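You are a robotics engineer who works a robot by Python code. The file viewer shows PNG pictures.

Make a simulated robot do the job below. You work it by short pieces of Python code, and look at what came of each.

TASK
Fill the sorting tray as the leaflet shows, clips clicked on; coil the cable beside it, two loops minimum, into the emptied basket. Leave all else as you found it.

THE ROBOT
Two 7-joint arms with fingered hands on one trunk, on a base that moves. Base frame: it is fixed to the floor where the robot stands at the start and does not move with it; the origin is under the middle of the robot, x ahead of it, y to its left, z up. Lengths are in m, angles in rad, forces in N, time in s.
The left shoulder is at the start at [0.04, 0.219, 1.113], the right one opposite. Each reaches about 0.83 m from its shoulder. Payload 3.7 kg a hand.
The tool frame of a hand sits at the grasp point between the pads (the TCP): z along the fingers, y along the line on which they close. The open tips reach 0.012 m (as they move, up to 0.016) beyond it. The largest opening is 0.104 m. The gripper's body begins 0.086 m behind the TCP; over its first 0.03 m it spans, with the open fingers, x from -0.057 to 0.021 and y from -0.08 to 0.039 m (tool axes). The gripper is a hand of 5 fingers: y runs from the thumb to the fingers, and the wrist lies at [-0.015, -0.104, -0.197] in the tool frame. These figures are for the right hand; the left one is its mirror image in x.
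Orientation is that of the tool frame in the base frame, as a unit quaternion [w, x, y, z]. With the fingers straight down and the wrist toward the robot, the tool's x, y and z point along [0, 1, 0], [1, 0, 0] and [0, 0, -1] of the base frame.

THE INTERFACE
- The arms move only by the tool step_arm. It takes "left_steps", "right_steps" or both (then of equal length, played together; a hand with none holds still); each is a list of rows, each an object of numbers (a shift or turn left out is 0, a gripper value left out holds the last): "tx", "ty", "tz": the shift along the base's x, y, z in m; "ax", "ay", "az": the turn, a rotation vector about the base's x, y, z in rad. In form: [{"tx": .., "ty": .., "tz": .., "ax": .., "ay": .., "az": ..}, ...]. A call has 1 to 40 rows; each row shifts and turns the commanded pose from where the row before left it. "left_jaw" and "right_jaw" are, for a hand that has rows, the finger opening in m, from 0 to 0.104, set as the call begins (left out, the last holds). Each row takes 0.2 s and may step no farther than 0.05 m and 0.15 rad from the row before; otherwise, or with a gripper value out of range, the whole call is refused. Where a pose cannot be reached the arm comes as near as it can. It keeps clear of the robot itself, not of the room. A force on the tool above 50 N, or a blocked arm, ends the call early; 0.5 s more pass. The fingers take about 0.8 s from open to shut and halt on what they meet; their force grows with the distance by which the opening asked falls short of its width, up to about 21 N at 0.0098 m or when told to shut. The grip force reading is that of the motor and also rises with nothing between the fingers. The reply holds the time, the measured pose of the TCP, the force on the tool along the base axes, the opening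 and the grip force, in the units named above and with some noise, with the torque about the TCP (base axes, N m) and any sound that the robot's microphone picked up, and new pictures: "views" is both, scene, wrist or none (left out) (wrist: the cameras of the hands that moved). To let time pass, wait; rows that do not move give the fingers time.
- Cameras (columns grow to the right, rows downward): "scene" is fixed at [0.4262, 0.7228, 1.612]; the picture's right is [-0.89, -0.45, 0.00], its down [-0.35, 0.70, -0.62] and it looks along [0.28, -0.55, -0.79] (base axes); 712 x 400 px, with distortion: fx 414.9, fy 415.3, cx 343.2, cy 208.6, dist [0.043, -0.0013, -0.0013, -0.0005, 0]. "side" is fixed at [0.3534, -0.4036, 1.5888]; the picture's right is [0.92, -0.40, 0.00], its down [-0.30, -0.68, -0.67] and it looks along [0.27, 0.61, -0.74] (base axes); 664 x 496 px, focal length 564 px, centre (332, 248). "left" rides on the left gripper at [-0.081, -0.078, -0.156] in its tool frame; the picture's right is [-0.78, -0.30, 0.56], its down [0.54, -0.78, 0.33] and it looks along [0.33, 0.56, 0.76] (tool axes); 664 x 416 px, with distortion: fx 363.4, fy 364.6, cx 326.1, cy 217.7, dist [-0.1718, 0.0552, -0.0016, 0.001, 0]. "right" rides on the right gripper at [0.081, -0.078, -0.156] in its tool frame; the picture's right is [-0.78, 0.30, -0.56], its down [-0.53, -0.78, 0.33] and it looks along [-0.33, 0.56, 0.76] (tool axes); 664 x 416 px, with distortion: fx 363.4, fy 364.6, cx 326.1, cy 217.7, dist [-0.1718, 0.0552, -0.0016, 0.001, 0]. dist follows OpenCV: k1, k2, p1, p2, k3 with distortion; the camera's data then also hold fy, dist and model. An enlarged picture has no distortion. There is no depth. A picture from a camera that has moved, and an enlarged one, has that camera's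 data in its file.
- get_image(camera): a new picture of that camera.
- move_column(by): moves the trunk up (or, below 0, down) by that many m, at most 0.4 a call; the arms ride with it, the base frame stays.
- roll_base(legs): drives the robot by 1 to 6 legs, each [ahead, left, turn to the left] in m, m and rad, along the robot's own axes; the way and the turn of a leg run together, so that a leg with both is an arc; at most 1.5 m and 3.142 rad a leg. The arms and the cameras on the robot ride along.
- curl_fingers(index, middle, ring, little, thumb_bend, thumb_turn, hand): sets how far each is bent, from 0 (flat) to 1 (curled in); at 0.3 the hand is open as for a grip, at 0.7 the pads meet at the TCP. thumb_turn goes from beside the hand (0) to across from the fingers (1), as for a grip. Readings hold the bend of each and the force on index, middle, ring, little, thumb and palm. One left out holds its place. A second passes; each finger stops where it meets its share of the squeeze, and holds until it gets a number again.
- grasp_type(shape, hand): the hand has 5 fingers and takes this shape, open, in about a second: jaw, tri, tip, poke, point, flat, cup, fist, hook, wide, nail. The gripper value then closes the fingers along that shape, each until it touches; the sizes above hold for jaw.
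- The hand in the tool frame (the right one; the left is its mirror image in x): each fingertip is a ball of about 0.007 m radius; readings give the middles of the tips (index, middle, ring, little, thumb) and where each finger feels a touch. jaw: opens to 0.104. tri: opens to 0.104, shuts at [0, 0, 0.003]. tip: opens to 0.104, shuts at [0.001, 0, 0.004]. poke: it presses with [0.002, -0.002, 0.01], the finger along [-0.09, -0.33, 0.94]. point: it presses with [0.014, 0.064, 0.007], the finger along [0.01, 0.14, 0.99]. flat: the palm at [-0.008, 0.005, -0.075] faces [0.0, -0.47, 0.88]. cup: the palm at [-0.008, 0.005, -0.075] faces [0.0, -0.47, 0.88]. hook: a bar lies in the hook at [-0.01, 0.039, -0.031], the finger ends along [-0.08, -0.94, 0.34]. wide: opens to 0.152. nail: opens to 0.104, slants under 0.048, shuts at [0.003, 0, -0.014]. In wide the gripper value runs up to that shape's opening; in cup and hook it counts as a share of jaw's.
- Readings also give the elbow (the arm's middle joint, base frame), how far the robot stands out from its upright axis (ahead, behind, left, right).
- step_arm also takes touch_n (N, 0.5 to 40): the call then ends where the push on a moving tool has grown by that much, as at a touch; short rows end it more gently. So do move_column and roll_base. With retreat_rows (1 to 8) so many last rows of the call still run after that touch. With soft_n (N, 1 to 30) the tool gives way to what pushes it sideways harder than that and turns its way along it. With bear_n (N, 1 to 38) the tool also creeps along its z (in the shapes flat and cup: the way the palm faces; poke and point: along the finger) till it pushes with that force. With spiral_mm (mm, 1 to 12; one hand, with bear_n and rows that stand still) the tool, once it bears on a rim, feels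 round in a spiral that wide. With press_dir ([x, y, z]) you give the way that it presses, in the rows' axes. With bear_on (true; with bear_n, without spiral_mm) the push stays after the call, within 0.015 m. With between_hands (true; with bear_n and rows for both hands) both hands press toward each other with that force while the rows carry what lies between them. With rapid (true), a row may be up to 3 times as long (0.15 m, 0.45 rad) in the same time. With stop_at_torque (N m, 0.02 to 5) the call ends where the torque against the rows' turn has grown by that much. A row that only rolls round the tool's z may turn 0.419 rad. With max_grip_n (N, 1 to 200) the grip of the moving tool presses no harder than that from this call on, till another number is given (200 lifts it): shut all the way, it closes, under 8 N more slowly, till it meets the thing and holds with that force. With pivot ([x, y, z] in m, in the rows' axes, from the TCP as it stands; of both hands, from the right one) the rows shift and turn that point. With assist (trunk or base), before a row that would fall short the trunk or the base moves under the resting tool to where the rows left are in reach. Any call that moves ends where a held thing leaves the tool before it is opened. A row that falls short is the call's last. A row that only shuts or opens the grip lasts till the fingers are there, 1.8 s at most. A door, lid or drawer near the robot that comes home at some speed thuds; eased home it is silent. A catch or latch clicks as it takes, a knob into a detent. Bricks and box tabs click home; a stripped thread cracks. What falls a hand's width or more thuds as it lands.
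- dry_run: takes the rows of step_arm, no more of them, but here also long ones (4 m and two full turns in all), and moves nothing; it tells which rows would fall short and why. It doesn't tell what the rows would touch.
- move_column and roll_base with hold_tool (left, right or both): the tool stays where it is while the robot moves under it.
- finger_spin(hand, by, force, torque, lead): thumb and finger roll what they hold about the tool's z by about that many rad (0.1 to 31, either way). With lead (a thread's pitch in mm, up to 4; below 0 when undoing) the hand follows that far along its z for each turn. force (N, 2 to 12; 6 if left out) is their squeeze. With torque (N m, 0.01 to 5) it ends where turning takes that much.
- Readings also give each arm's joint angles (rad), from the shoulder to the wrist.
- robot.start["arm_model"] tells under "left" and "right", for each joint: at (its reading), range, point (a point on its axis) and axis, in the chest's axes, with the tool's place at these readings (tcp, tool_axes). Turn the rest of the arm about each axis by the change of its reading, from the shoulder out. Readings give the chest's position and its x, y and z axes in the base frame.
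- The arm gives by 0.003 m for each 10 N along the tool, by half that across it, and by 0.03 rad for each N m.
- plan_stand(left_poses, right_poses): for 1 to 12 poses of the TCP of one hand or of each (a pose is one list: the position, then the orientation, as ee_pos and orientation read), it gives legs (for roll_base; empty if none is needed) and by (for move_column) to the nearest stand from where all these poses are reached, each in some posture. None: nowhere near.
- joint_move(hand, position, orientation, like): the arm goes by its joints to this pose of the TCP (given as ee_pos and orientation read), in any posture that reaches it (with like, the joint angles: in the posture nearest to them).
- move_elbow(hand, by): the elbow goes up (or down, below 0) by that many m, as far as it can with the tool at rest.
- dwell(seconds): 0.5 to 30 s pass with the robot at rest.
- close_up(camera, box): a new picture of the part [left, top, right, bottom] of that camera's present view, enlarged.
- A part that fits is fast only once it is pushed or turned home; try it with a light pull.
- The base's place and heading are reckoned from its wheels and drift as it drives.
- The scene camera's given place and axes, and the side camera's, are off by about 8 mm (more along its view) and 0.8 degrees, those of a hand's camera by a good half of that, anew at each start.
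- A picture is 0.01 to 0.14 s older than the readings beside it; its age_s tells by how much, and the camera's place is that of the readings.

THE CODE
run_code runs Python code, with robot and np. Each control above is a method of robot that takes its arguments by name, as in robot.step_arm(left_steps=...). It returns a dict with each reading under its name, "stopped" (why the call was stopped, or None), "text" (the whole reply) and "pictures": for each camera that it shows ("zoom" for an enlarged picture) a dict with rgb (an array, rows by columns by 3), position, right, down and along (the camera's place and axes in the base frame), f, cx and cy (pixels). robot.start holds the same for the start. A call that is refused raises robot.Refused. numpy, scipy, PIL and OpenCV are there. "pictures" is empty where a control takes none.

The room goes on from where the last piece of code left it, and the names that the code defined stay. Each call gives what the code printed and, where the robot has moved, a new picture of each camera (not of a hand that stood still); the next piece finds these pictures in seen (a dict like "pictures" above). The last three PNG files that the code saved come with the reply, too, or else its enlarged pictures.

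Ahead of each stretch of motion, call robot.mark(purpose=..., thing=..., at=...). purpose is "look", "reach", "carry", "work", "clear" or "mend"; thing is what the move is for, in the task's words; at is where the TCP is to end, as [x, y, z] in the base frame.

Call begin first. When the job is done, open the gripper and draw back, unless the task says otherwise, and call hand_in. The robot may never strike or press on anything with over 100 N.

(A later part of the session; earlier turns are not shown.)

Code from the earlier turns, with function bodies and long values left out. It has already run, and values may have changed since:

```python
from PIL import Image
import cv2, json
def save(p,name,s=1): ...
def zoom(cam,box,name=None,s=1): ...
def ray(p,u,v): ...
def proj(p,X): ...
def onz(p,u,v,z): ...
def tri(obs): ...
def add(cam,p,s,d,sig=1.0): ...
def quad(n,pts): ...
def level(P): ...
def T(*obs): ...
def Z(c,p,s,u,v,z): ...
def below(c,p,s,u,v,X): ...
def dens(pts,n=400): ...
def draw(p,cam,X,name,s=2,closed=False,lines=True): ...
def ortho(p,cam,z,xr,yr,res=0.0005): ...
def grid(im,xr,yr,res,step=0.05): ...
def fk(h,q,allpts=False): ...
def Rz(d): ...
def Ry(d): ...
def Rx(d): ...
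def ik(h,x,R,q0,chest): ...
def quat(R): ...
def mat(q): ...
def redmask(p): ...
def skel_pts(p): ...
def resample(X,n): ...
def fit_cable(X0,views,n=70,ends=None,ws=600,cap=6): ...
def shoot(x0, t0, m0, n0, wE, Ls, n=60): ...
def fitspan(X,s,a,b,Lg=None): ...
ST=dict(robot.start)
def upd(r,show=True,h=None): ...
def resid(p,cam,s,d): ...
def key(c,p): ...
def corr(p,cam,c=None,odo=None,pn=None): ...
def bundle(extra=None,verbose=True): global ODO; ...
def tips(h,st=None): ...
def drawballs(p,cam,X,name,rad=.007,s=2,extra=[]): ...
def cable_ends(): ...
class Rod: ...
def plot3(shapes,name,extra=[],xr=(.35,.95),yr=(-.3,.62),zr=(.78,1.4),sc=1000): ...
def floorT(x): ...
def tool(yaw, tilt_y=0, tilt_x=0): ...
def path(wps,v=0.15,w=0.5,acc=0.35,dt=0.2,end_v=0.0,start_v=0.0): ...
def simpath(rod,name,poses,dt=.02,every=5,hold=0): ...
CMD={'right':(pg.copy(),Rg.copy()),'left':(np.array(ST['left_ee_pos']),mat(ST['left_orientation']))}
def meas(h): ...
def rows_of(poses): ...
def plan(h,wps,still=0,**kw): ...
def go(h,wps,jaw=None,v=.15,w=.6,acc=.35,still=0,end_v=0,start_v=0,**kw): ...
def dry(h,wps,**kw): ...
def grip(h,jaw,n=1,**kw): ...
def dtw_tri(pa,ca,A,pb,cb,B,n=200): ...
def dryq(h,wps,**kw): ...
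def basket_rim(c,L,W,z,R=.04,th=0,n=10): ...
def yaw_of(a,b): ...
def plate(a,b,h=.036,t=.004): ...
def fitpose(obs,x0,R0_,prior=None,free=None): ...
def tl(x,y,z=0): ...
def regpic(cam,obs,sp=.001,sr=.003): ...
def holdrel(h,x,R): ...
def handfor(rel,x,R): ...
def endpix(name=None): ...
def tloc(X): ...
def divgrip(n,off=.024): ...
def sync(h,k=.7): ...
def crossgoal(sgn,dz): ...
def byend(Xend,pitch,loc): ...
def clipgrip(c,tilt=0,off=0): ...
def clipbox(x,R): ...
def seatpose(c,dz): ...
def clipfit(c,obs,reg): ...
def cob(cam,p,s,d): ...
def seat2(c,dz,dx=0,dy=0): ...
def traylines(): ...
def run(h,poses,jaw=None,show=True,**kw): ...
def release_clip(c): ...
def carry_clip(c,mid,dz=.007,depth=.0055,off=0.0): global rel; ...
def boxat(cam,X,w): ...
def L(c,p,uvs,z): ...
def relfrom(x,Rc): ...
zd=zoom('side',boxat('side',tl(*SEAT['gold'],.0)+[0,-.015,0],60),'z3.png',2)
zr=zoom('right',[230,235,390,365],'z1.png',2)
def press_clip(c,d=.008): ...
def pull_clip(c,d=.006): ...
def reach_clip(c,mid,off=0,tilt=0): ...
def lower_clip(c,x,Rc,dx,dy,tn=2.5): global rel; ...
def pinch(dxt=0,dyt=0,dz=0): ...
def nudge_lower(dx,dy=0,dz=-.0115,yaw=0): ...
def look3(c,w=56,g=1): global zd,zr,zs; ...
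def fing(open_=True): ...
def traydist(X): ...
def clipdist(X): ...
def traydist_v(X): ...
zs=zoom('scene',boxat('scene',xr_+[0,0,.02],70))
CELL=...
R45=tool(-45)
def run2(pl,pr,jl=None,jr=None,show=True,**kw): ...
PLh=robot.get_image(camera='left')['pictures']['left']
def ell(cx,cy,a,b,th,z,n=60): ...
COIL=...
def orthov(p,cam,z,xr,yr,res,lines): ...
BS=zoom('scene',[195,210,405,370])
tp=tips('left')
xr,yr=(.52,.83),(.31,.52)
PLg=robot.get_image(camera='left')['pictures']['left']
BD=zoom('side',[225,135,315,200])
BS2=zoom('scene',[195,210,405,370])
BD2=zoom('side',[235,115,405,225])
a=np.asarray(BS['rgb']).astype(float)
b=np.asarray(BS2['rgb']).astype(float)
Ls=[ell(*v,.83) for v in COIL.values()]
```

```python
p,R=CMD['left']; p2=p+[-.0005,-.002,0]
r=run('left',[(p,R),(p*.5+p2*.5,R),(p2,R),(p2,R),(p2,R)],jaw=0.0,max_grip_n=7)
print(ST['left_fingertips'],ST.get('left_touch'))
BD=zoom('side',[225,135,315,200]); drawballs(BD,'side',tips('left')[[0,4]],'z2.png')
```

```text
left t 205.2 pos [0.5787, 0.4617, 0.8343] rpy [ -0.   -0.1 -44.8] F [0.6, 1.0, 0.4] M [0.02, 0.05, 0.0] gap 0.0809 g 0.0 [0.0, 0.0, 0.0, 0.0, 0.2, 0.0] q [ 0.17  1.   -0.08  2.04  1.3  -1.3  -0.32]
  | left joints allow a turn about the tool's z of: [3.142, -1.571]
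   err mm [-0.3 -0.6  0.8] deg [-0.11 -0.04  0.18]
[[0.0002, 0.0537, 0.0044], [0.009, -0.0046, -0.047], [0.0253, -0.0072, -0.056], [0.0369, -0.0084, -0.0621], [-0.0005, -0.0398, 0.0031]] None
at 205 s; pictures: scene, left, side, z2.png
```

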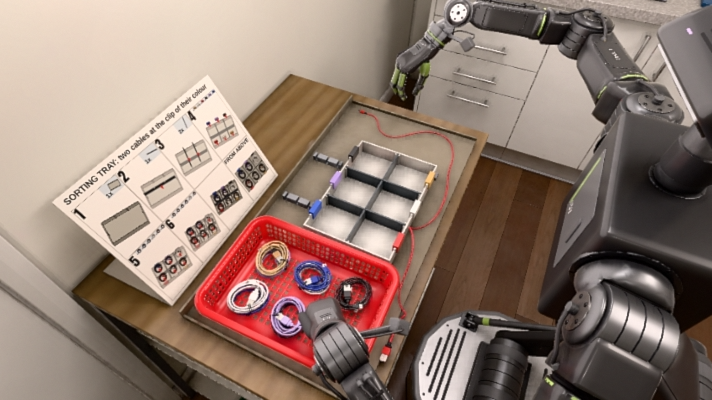

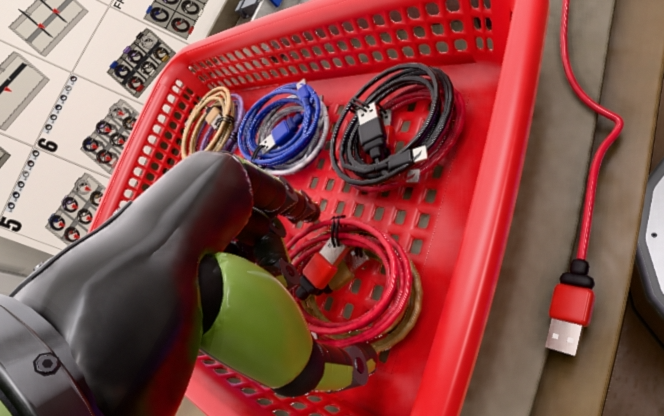

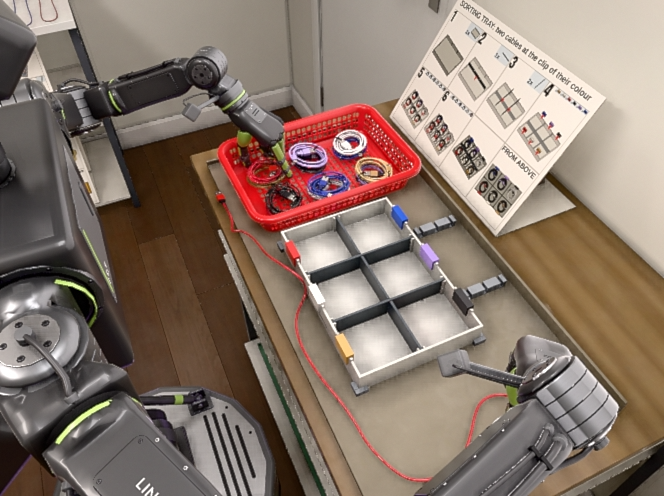

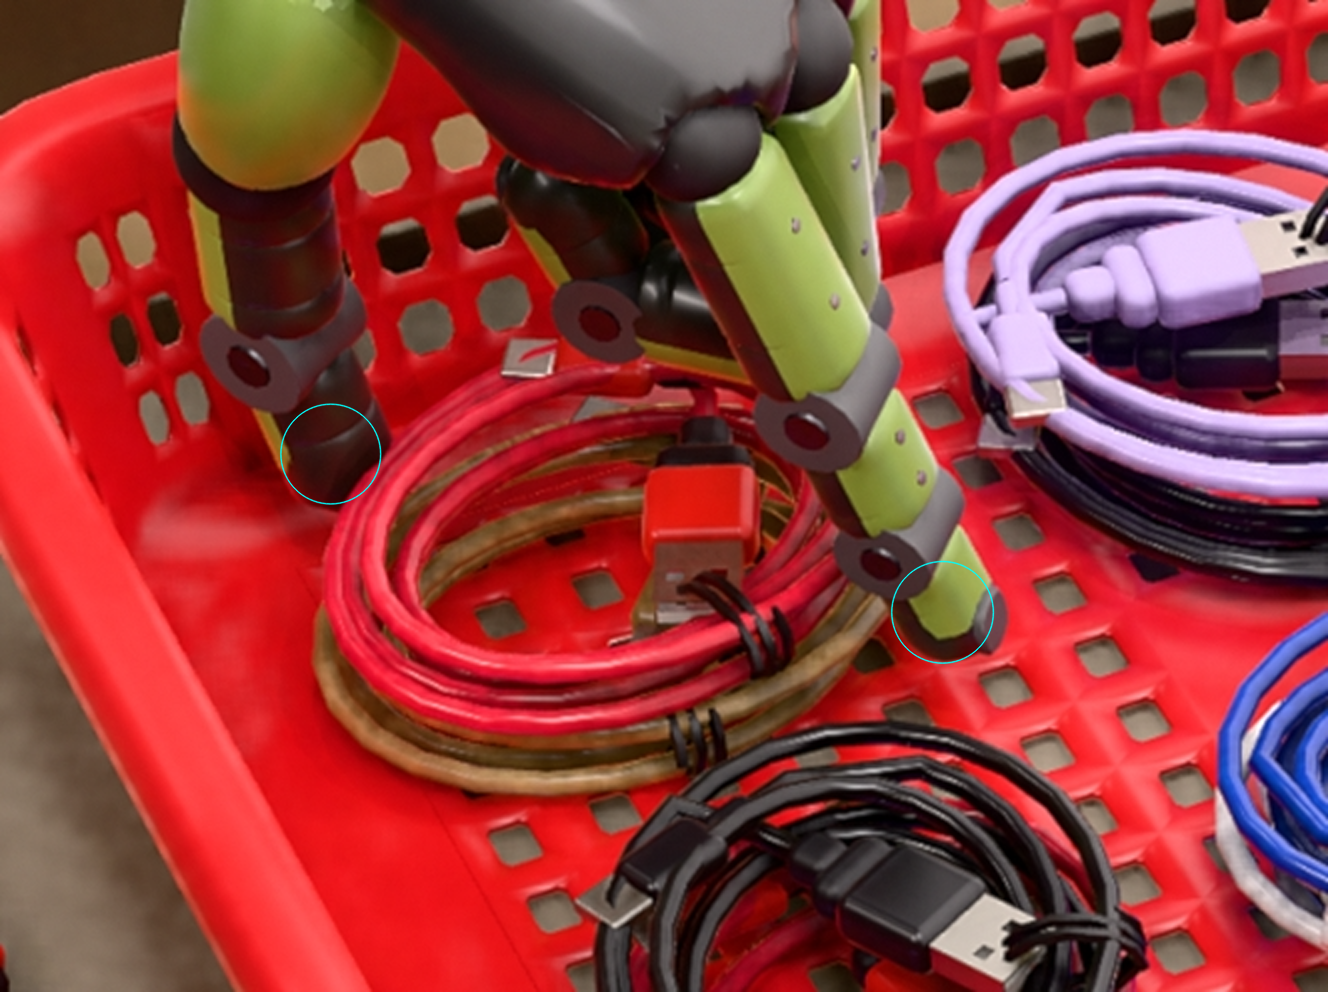

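```python
r=grip('left',0.0,n=2,max_grip_n=8)
print(ST['left_fingertips'],ST.get('left_touch'),ST['left_bend'])
BD=zoom('side',[225,135,315,200]); drawballs(BD,'side',tips('left')[[0,4]],'z2.png')
```

```text
left t 206.8 pos [0.5787, 0.4617, 0.8344] rpy [ -0.   -0.1 -44.8] F [0.6, 0.8, 0.2] M [-0.03, -0.03, -0.01] gap 0.0711 g 7.5 [5.5, 0.0, 0.1, 0.0, 5.9, 0.0] q [ 0.17  1.   -0.08  2.04  1.3  -1.3  -0.32]
  | left joints allow a turn about the tool's z of: [3.142, -1.571]
   err mm [-0.3 -0.6  0.9] deg [-0.11 -0.04  0.18]
[[0.0002, 0.0473, 0.0047], [0.0094, -0.0044, -0.056], [0.0246, -0.0071, -0.0625], [0.0358, -0.007, -0.068], [-0.0001, -0.0322, 0.0032]] [[-0.0006, 0.0418, -0.0033], None, None, None, [-0.0009, -0.0266, 0.0029]] [0.38, 0.99, 1.0, 1.0, 0.49, 1.0]
at 207 s; pictures: scene, left, side, z2.png
```

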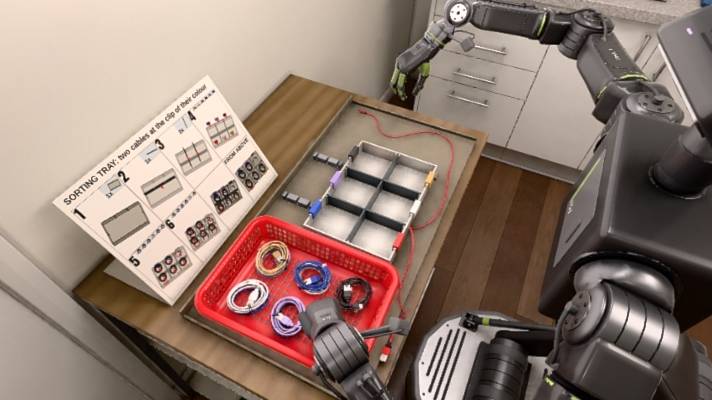

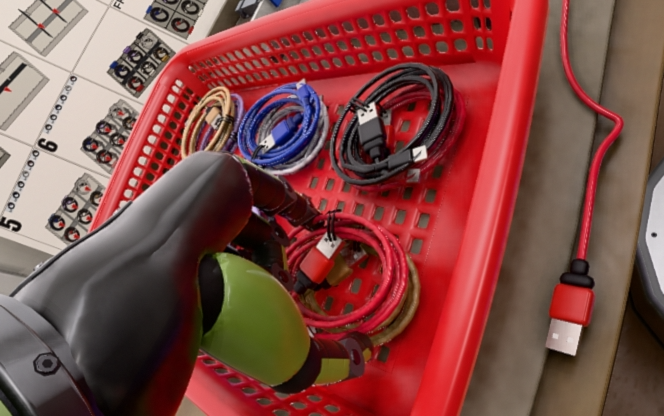

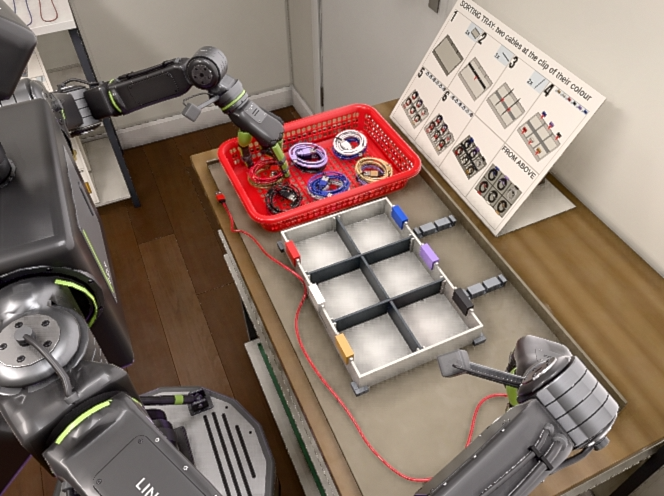

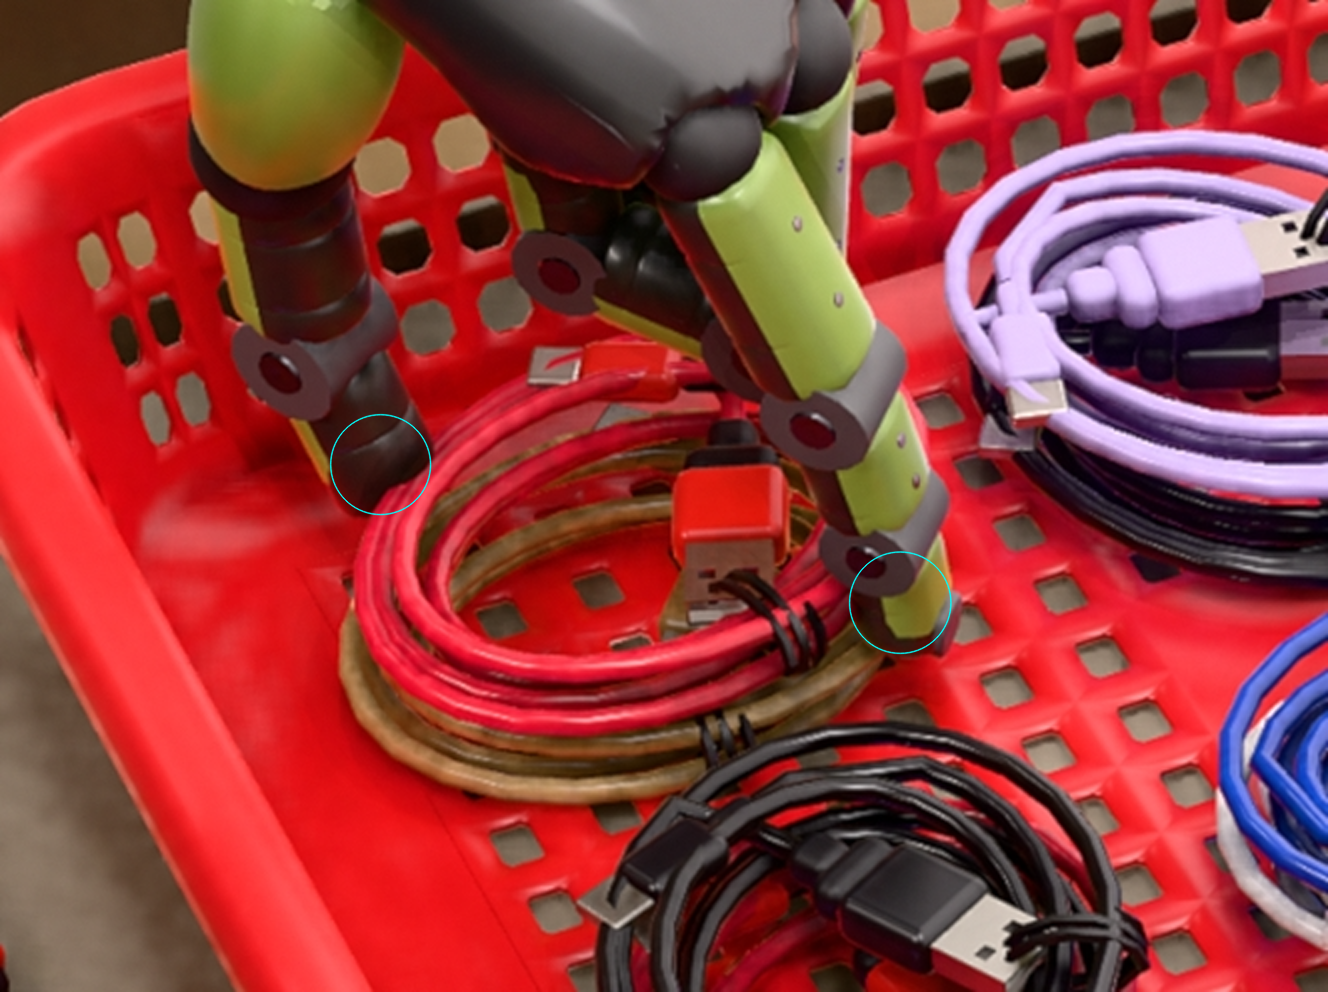

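```python
p,R=CMD['left']
robot.mark(purpose='carry',thing='first red coiled cable',at=[.592,.216,.826])
r=go('left',[(p+[0,0,.025],R),(p+[0,-.008,.058],R)],v=.08,acc=.15)
print(ST['left_fingertips'],ST.get('left_touch'))
BD=zoom('side',[215,110,325,190]); drawballs(BD,'side',tips('left')[[0,4]],'z2.png')
```

```text
left t 208.5 pos [0.5788, 0.4558, 0.892] rpy [  0.    0.  -44.8] F [0.4, -0.3, 0.4] M [0.01, -0.01, 0.01] gap 0.0705 g 7.8 [6.0, 0.0, 0.0, 0.0, 5.9, 0.0] q [ 0.32  1.04 -0.09  2.08  1.37 -1.41 -0.22]
  | left joints allow a turn about the tool's z of: [3.142, -2.618]
   err mm [-0.2  1.5  0.5] deg [-0.   -0.    0.18]
[[0.0002, 0.0473, 0.0047], [0.0081, -0.0027, -0.0591], [0.0248, -0.0042, -0.0664], [0.037, -0.0058, -0.0697], [-0.0001, -0.0322, 0.0032]] [[0.0005, 0.0427, -0.0022], None, None, None, [-0.0016, -0.0264, 0.0033]]
at 208 s; pictures: scene, left, side, z2.png
```

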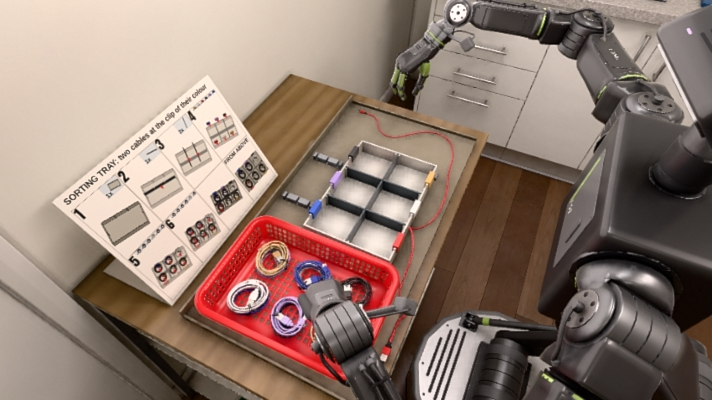

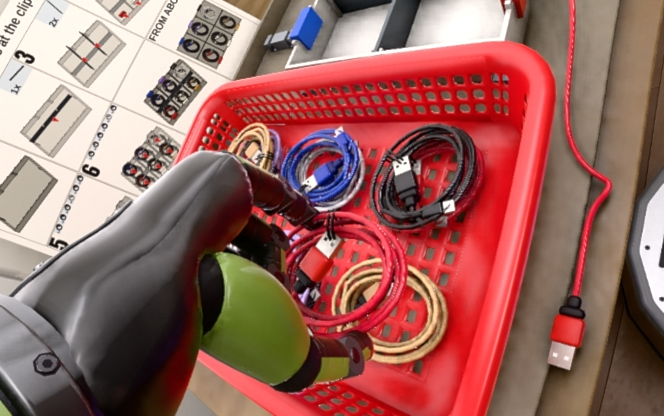

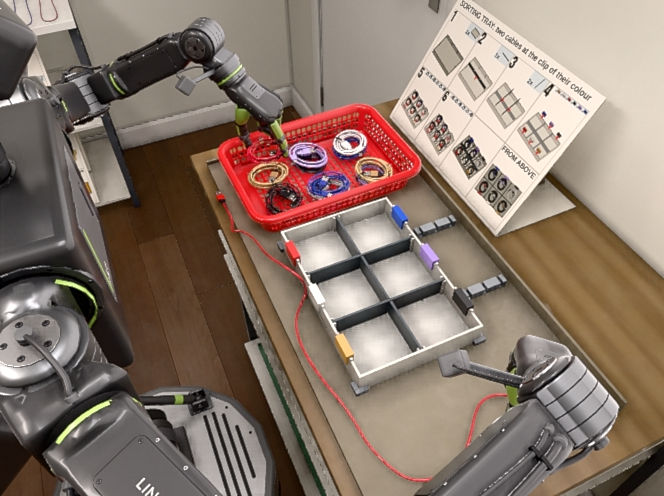

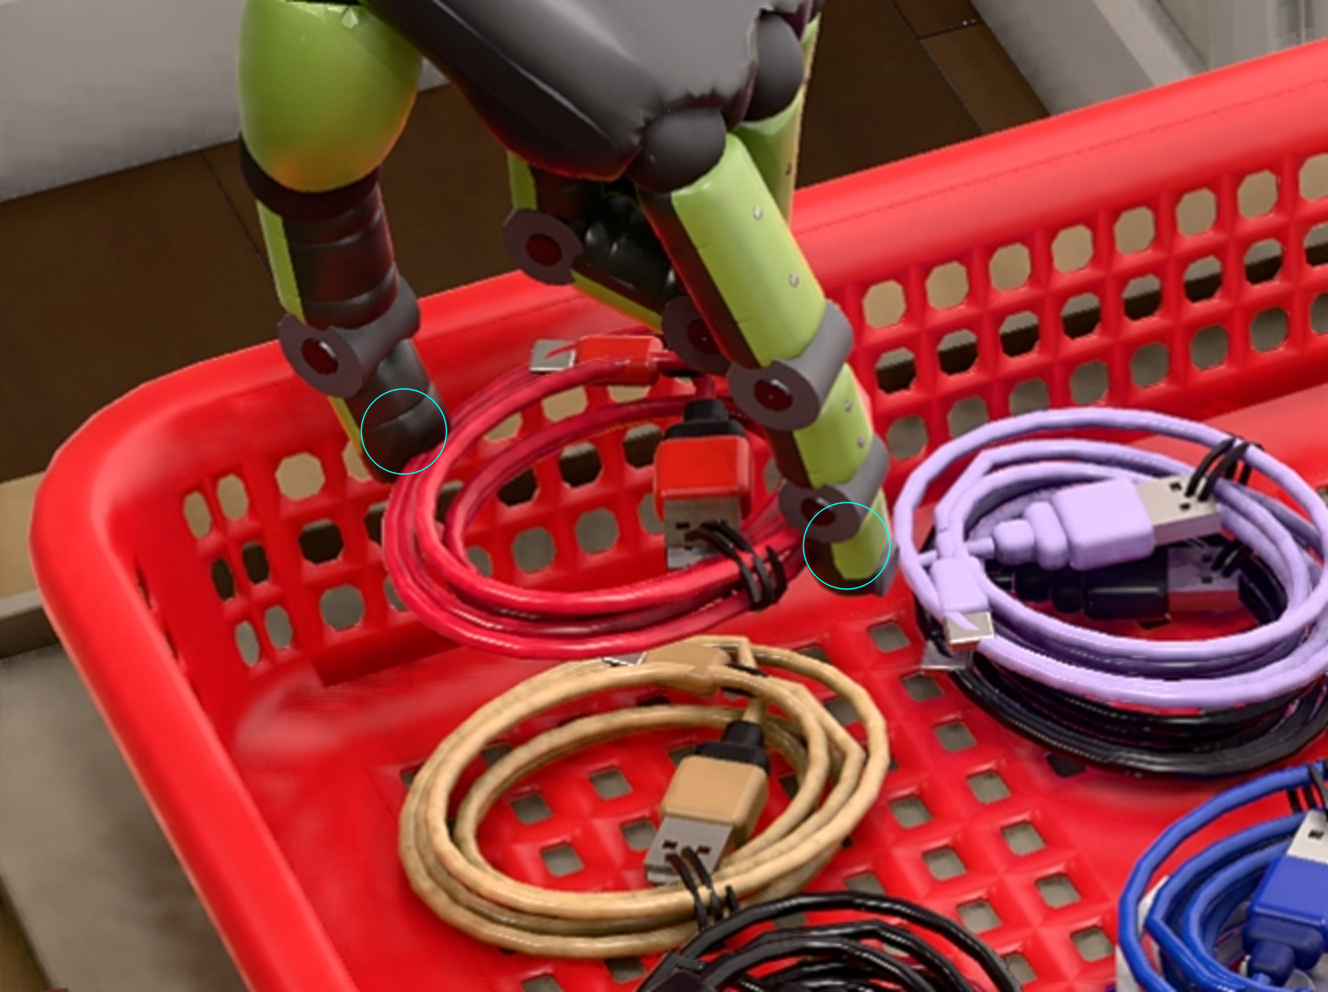

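```python
def cellpose(c,z,yo=.0055,dx=None,dy=0,R=None):
    R=R45 if R is None else R
    X=tl(*CELL[c],0); dx=(.0012 if CELL[c][0]<0 else -.0022) if dx is None else dx
    P=X-yo*R[:,1]+[dx,dy,0]; P[2]=z; return P,R
ph,Rh=cellpose('red',.874)
r=go('left',[(np.array([.586,.34,.905]),R45),(ph+[0,.008,.018],Rh),(ph,Rh)],v=.18,acc=.25,still=1)
def celllines(c,z=0):
    cx,cy=CELL[c]; return np.array([tl(cx+a*.051,cy+b*.051,z) for a,b in [(1,1),(1,-1),(-1,-1),(-1,1),(1,1)]])
def lookcell(c,zc):
    global zr,zs,zd
    X=tl(*CELL[c],0); zr=robot.get_image(camera='left')['pictures']['left']; zs=zoom('scene',boxat('scene',X,120)); zd=zoom('side',boxat('side',X,120))
    xr_=(X[0]-.075,X[0]+.075); yr_=(X[1]-.075,X[1]+.075)
    Image.fromarray(np.hstack([orthov(p_,c_,zc,xr_,yr_,.0003,[celllines(c)]) for p_,c_ in ((zs,'scene'),(zd,'side'),(zr,'left'))])).save('z1.png')
    drawballs(zd,'side',tips('left')[[0,4]],'z2.png',s=1.5); drawballs(zr,'left',tips('left')[[0,4]],'z3.png',s=1.5,extra=traylines()[:2])
lookcell('red',meas('left')[0][2]-.004)
```

```text
left t 211.0 pos [0.5948, 0.2133, 0.8751] rpy [ -0.1   0.1 -45. ] F [-0.5, 1.0, 0.0] M [0.03, 0.02, 0.04] gap 0.0704 g 8.0 [5.9, 0.0, 0.0, 0.0, 5.9, 0.0] q [ 0.75  0.45 -0.73  2.11  0.81 -1.59  0.3 ]
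  | left joints allow a turn about the tool's z of: [3.491, -0.873]
   err mm [-0.1 -1.3  1.1] deg [0.06 0.15 0.03]
at 211 s; pictures: scene, left, side, z1.png, z2.png, z3.png
```

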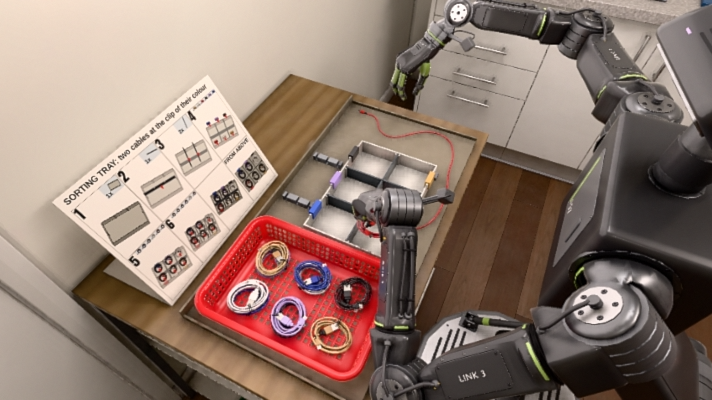

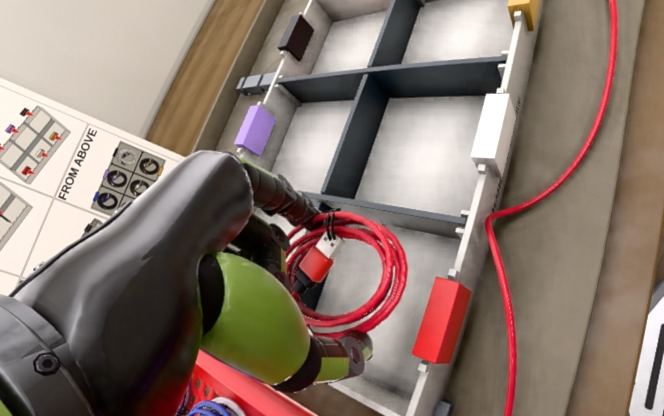

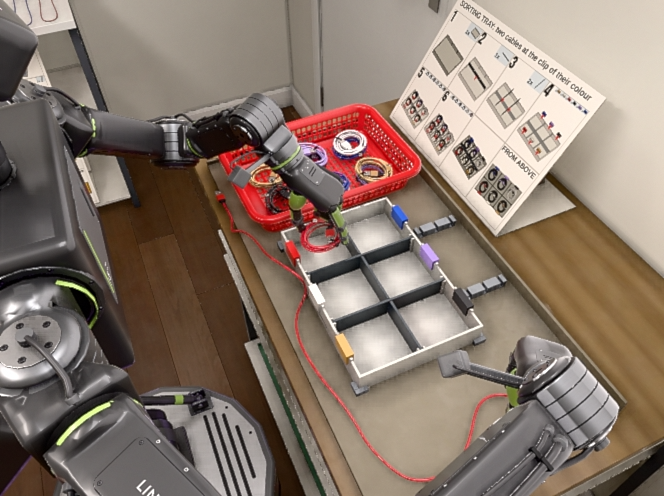

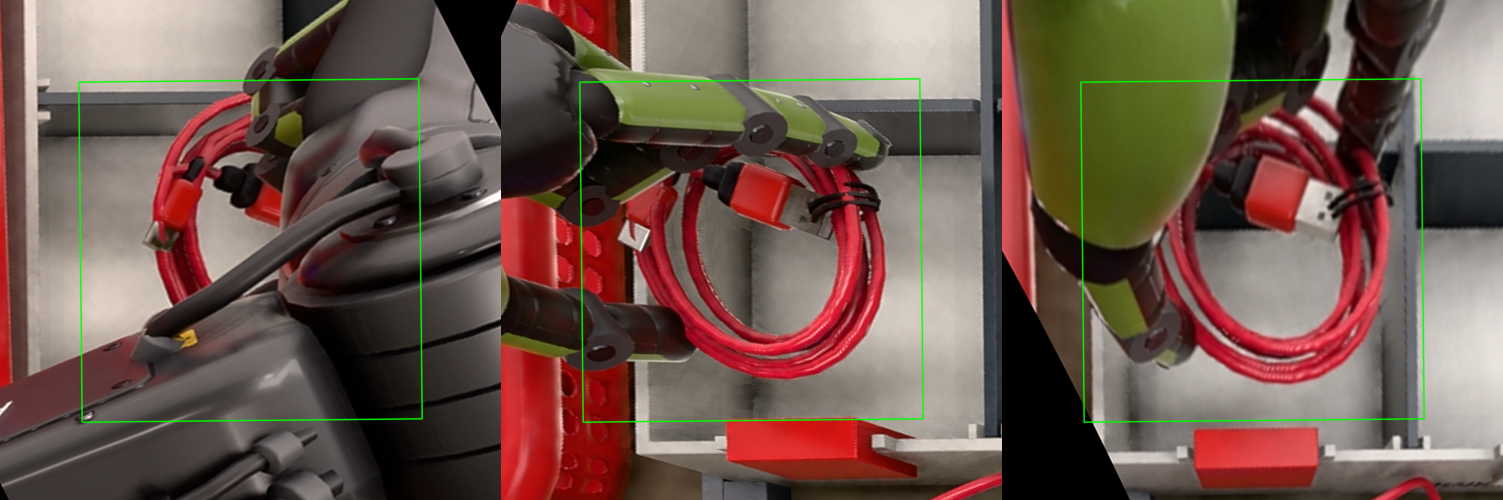

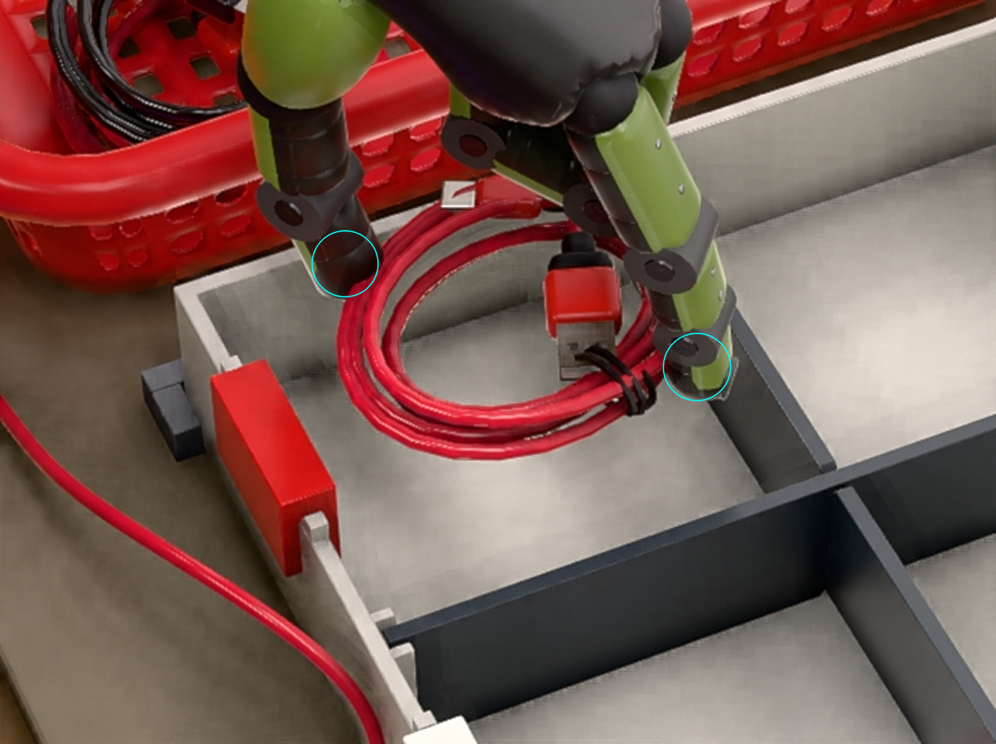

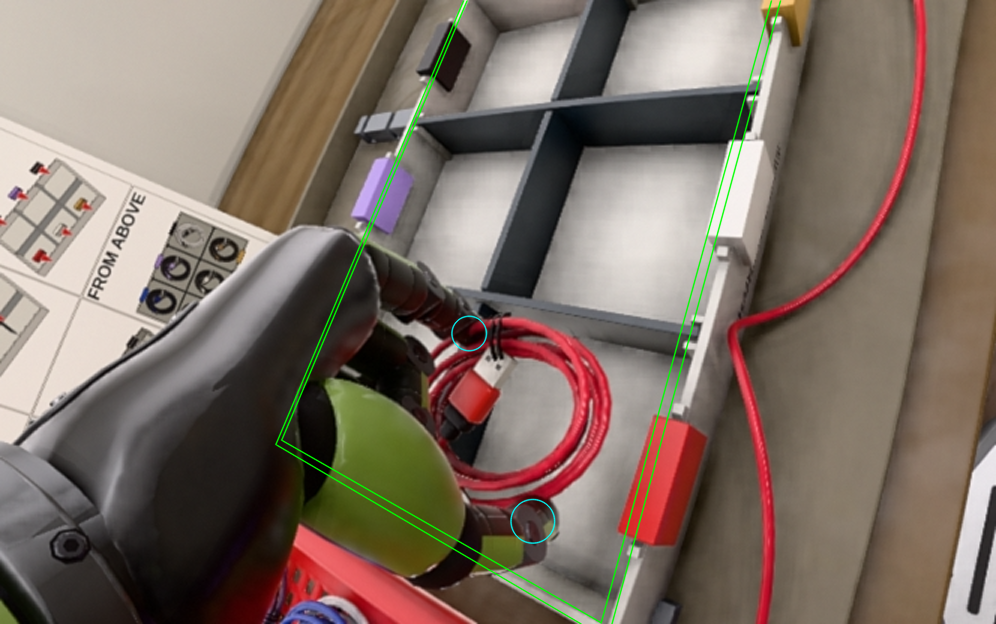

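```python
p,R=CMD['left']; p1=p+[-.0015,.002,0]
r=go('left',[(np.r_[p1[:2],.864],R),(np.r_[p1[:2],.8255],R)],v=.05,acc=.15,touch_n=3)
lookcell('red',.820)
```

```text
left t 213.6 pos [0.5925, 0.216, 0.826] rpy [  0.   0. -45.] F [-0.6, -0.4, -0.1] M [-0.01, 0.0, 0.02] gap 0.0704 g 7.7 [5.9, 0.1, 0.0, 0.1, 5.9, 0.1] q [ 0.64  0.49 -0.77  2.09  0.73 -1.47  0.26]
  | left joints allow a turn about the tool's z of: [3.491, -0.873]
   err mm [-0.9 -0.6  0.5] deg [-0.   -0.    0.03]
at 214 s; pictures: scene, left, side, z1.png, z2.png, z3.png
```

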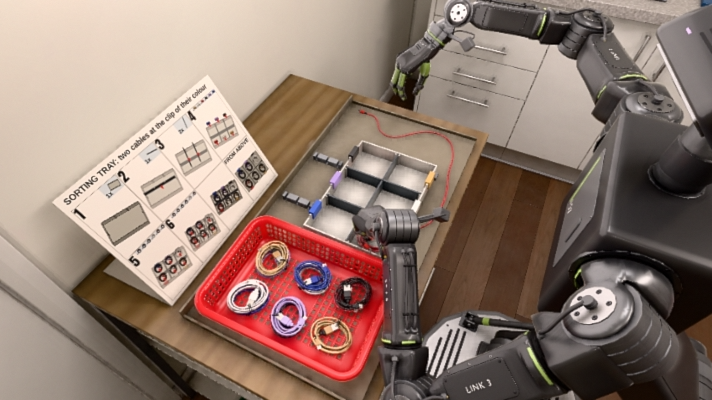

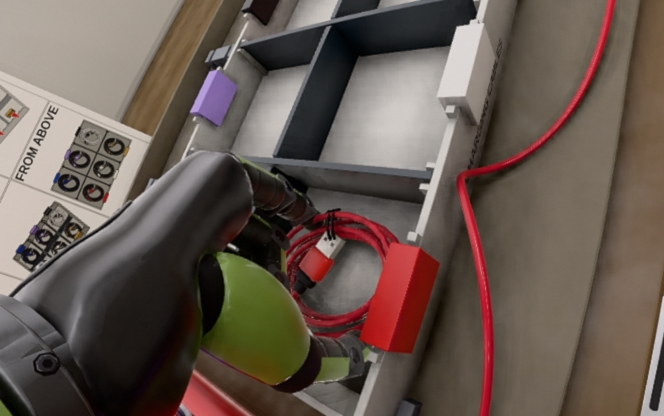

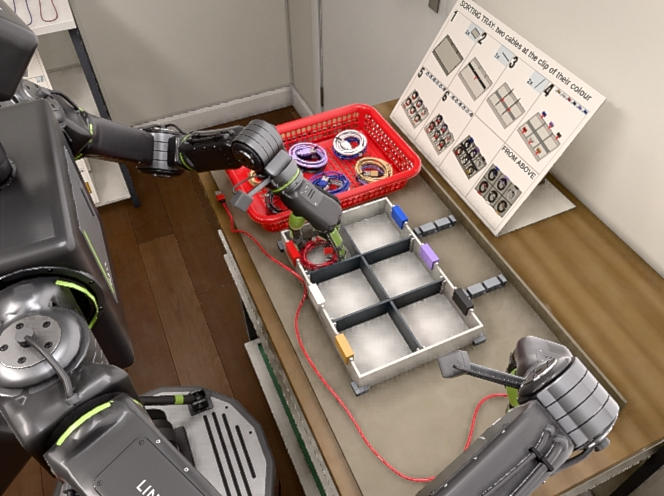

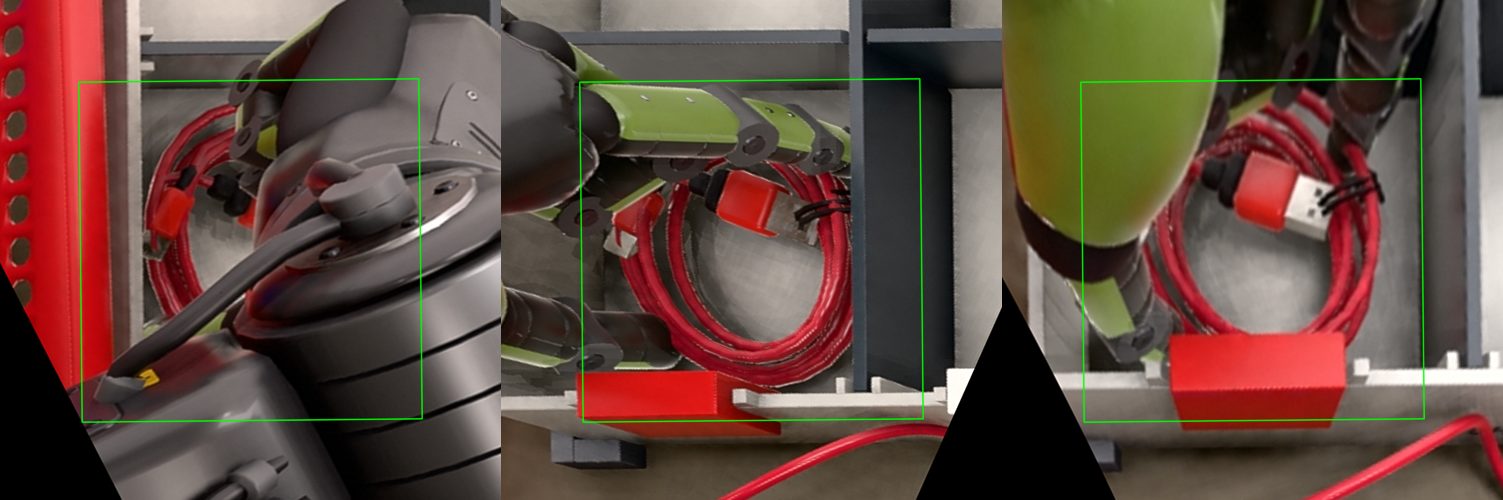

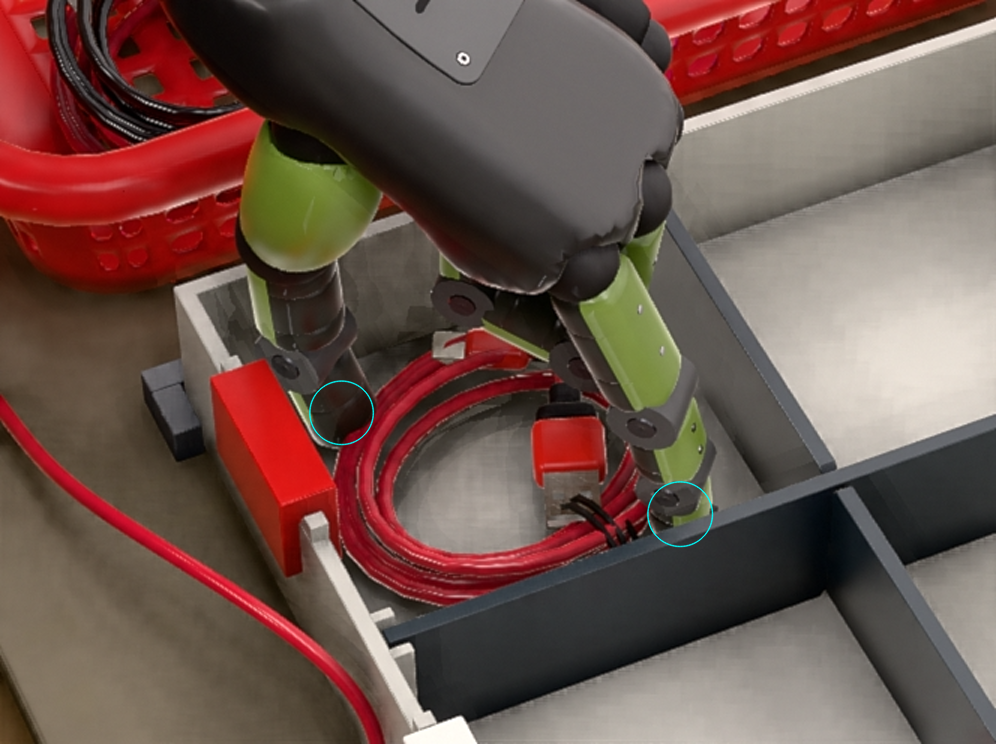

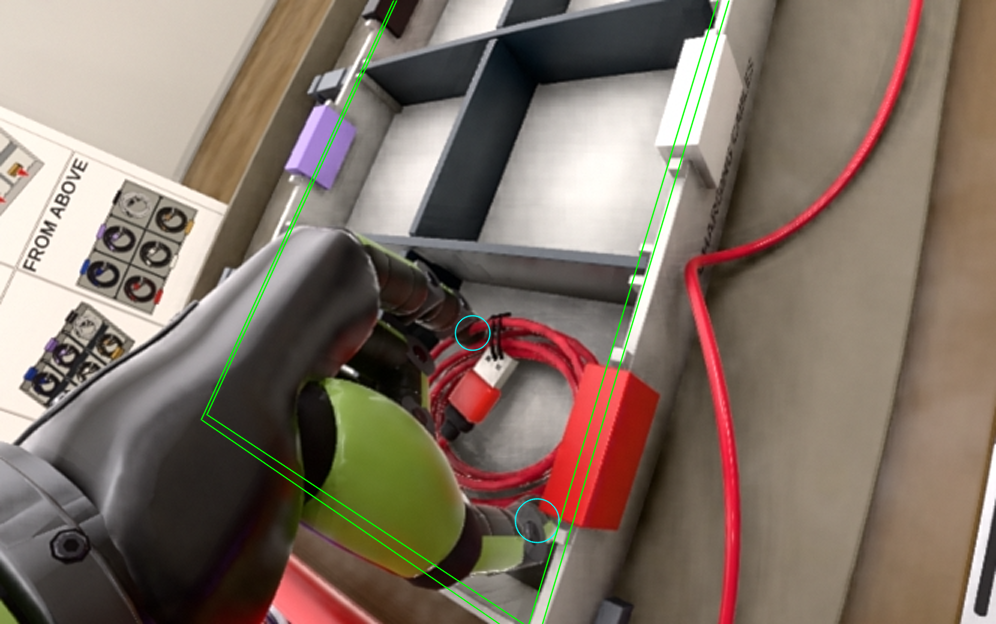

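```python
def release_coil(name,jaw=.079,zup=.875):
    p,R=CMD['left']
    robot.mark(purpose='clear',thing=name,at=[float(p[0]),float(p[1]),zup])
    poses=[(p,R)]*3+path([(p,R),(np.r_[p[:2],zup],R)],v=.12,acc=.25)[1:]
    r=run('left',poses,jaw=jaw); print(ST['left_fingertips'][0],ST['left_fingertips'][4]); return r
r=release_coil('first red coiled cable')
lookcell('red',.820)
```

```text
left t 215.9 pos [0.5935, 0.2164, 0.8748] rpy [ -0.1   0.  -45. ] F [0.6, 0.1, 0.3] M [0.01, 0.0, -0.02] gap 0.0781 g 0.0 [0.0, 0.0, 0.1, 0.1, 0.1, 0.0] q [ 0.75  0.46 -0.72  2.12  0.81 -1.59  0.3 ]
  | left joints allow a turn about the tool's z of: [3.491, -0.873]
   err mm [ 0.1 -0.2 -0.2] deg [-0.04  0.11  0.03]
[-0.0006, 0.0469, 0.004] [0.0002, -0.0464, 0.0029]
at 216 s; pictures: scene, left, side, z1.png, z2.png, z3.png
```

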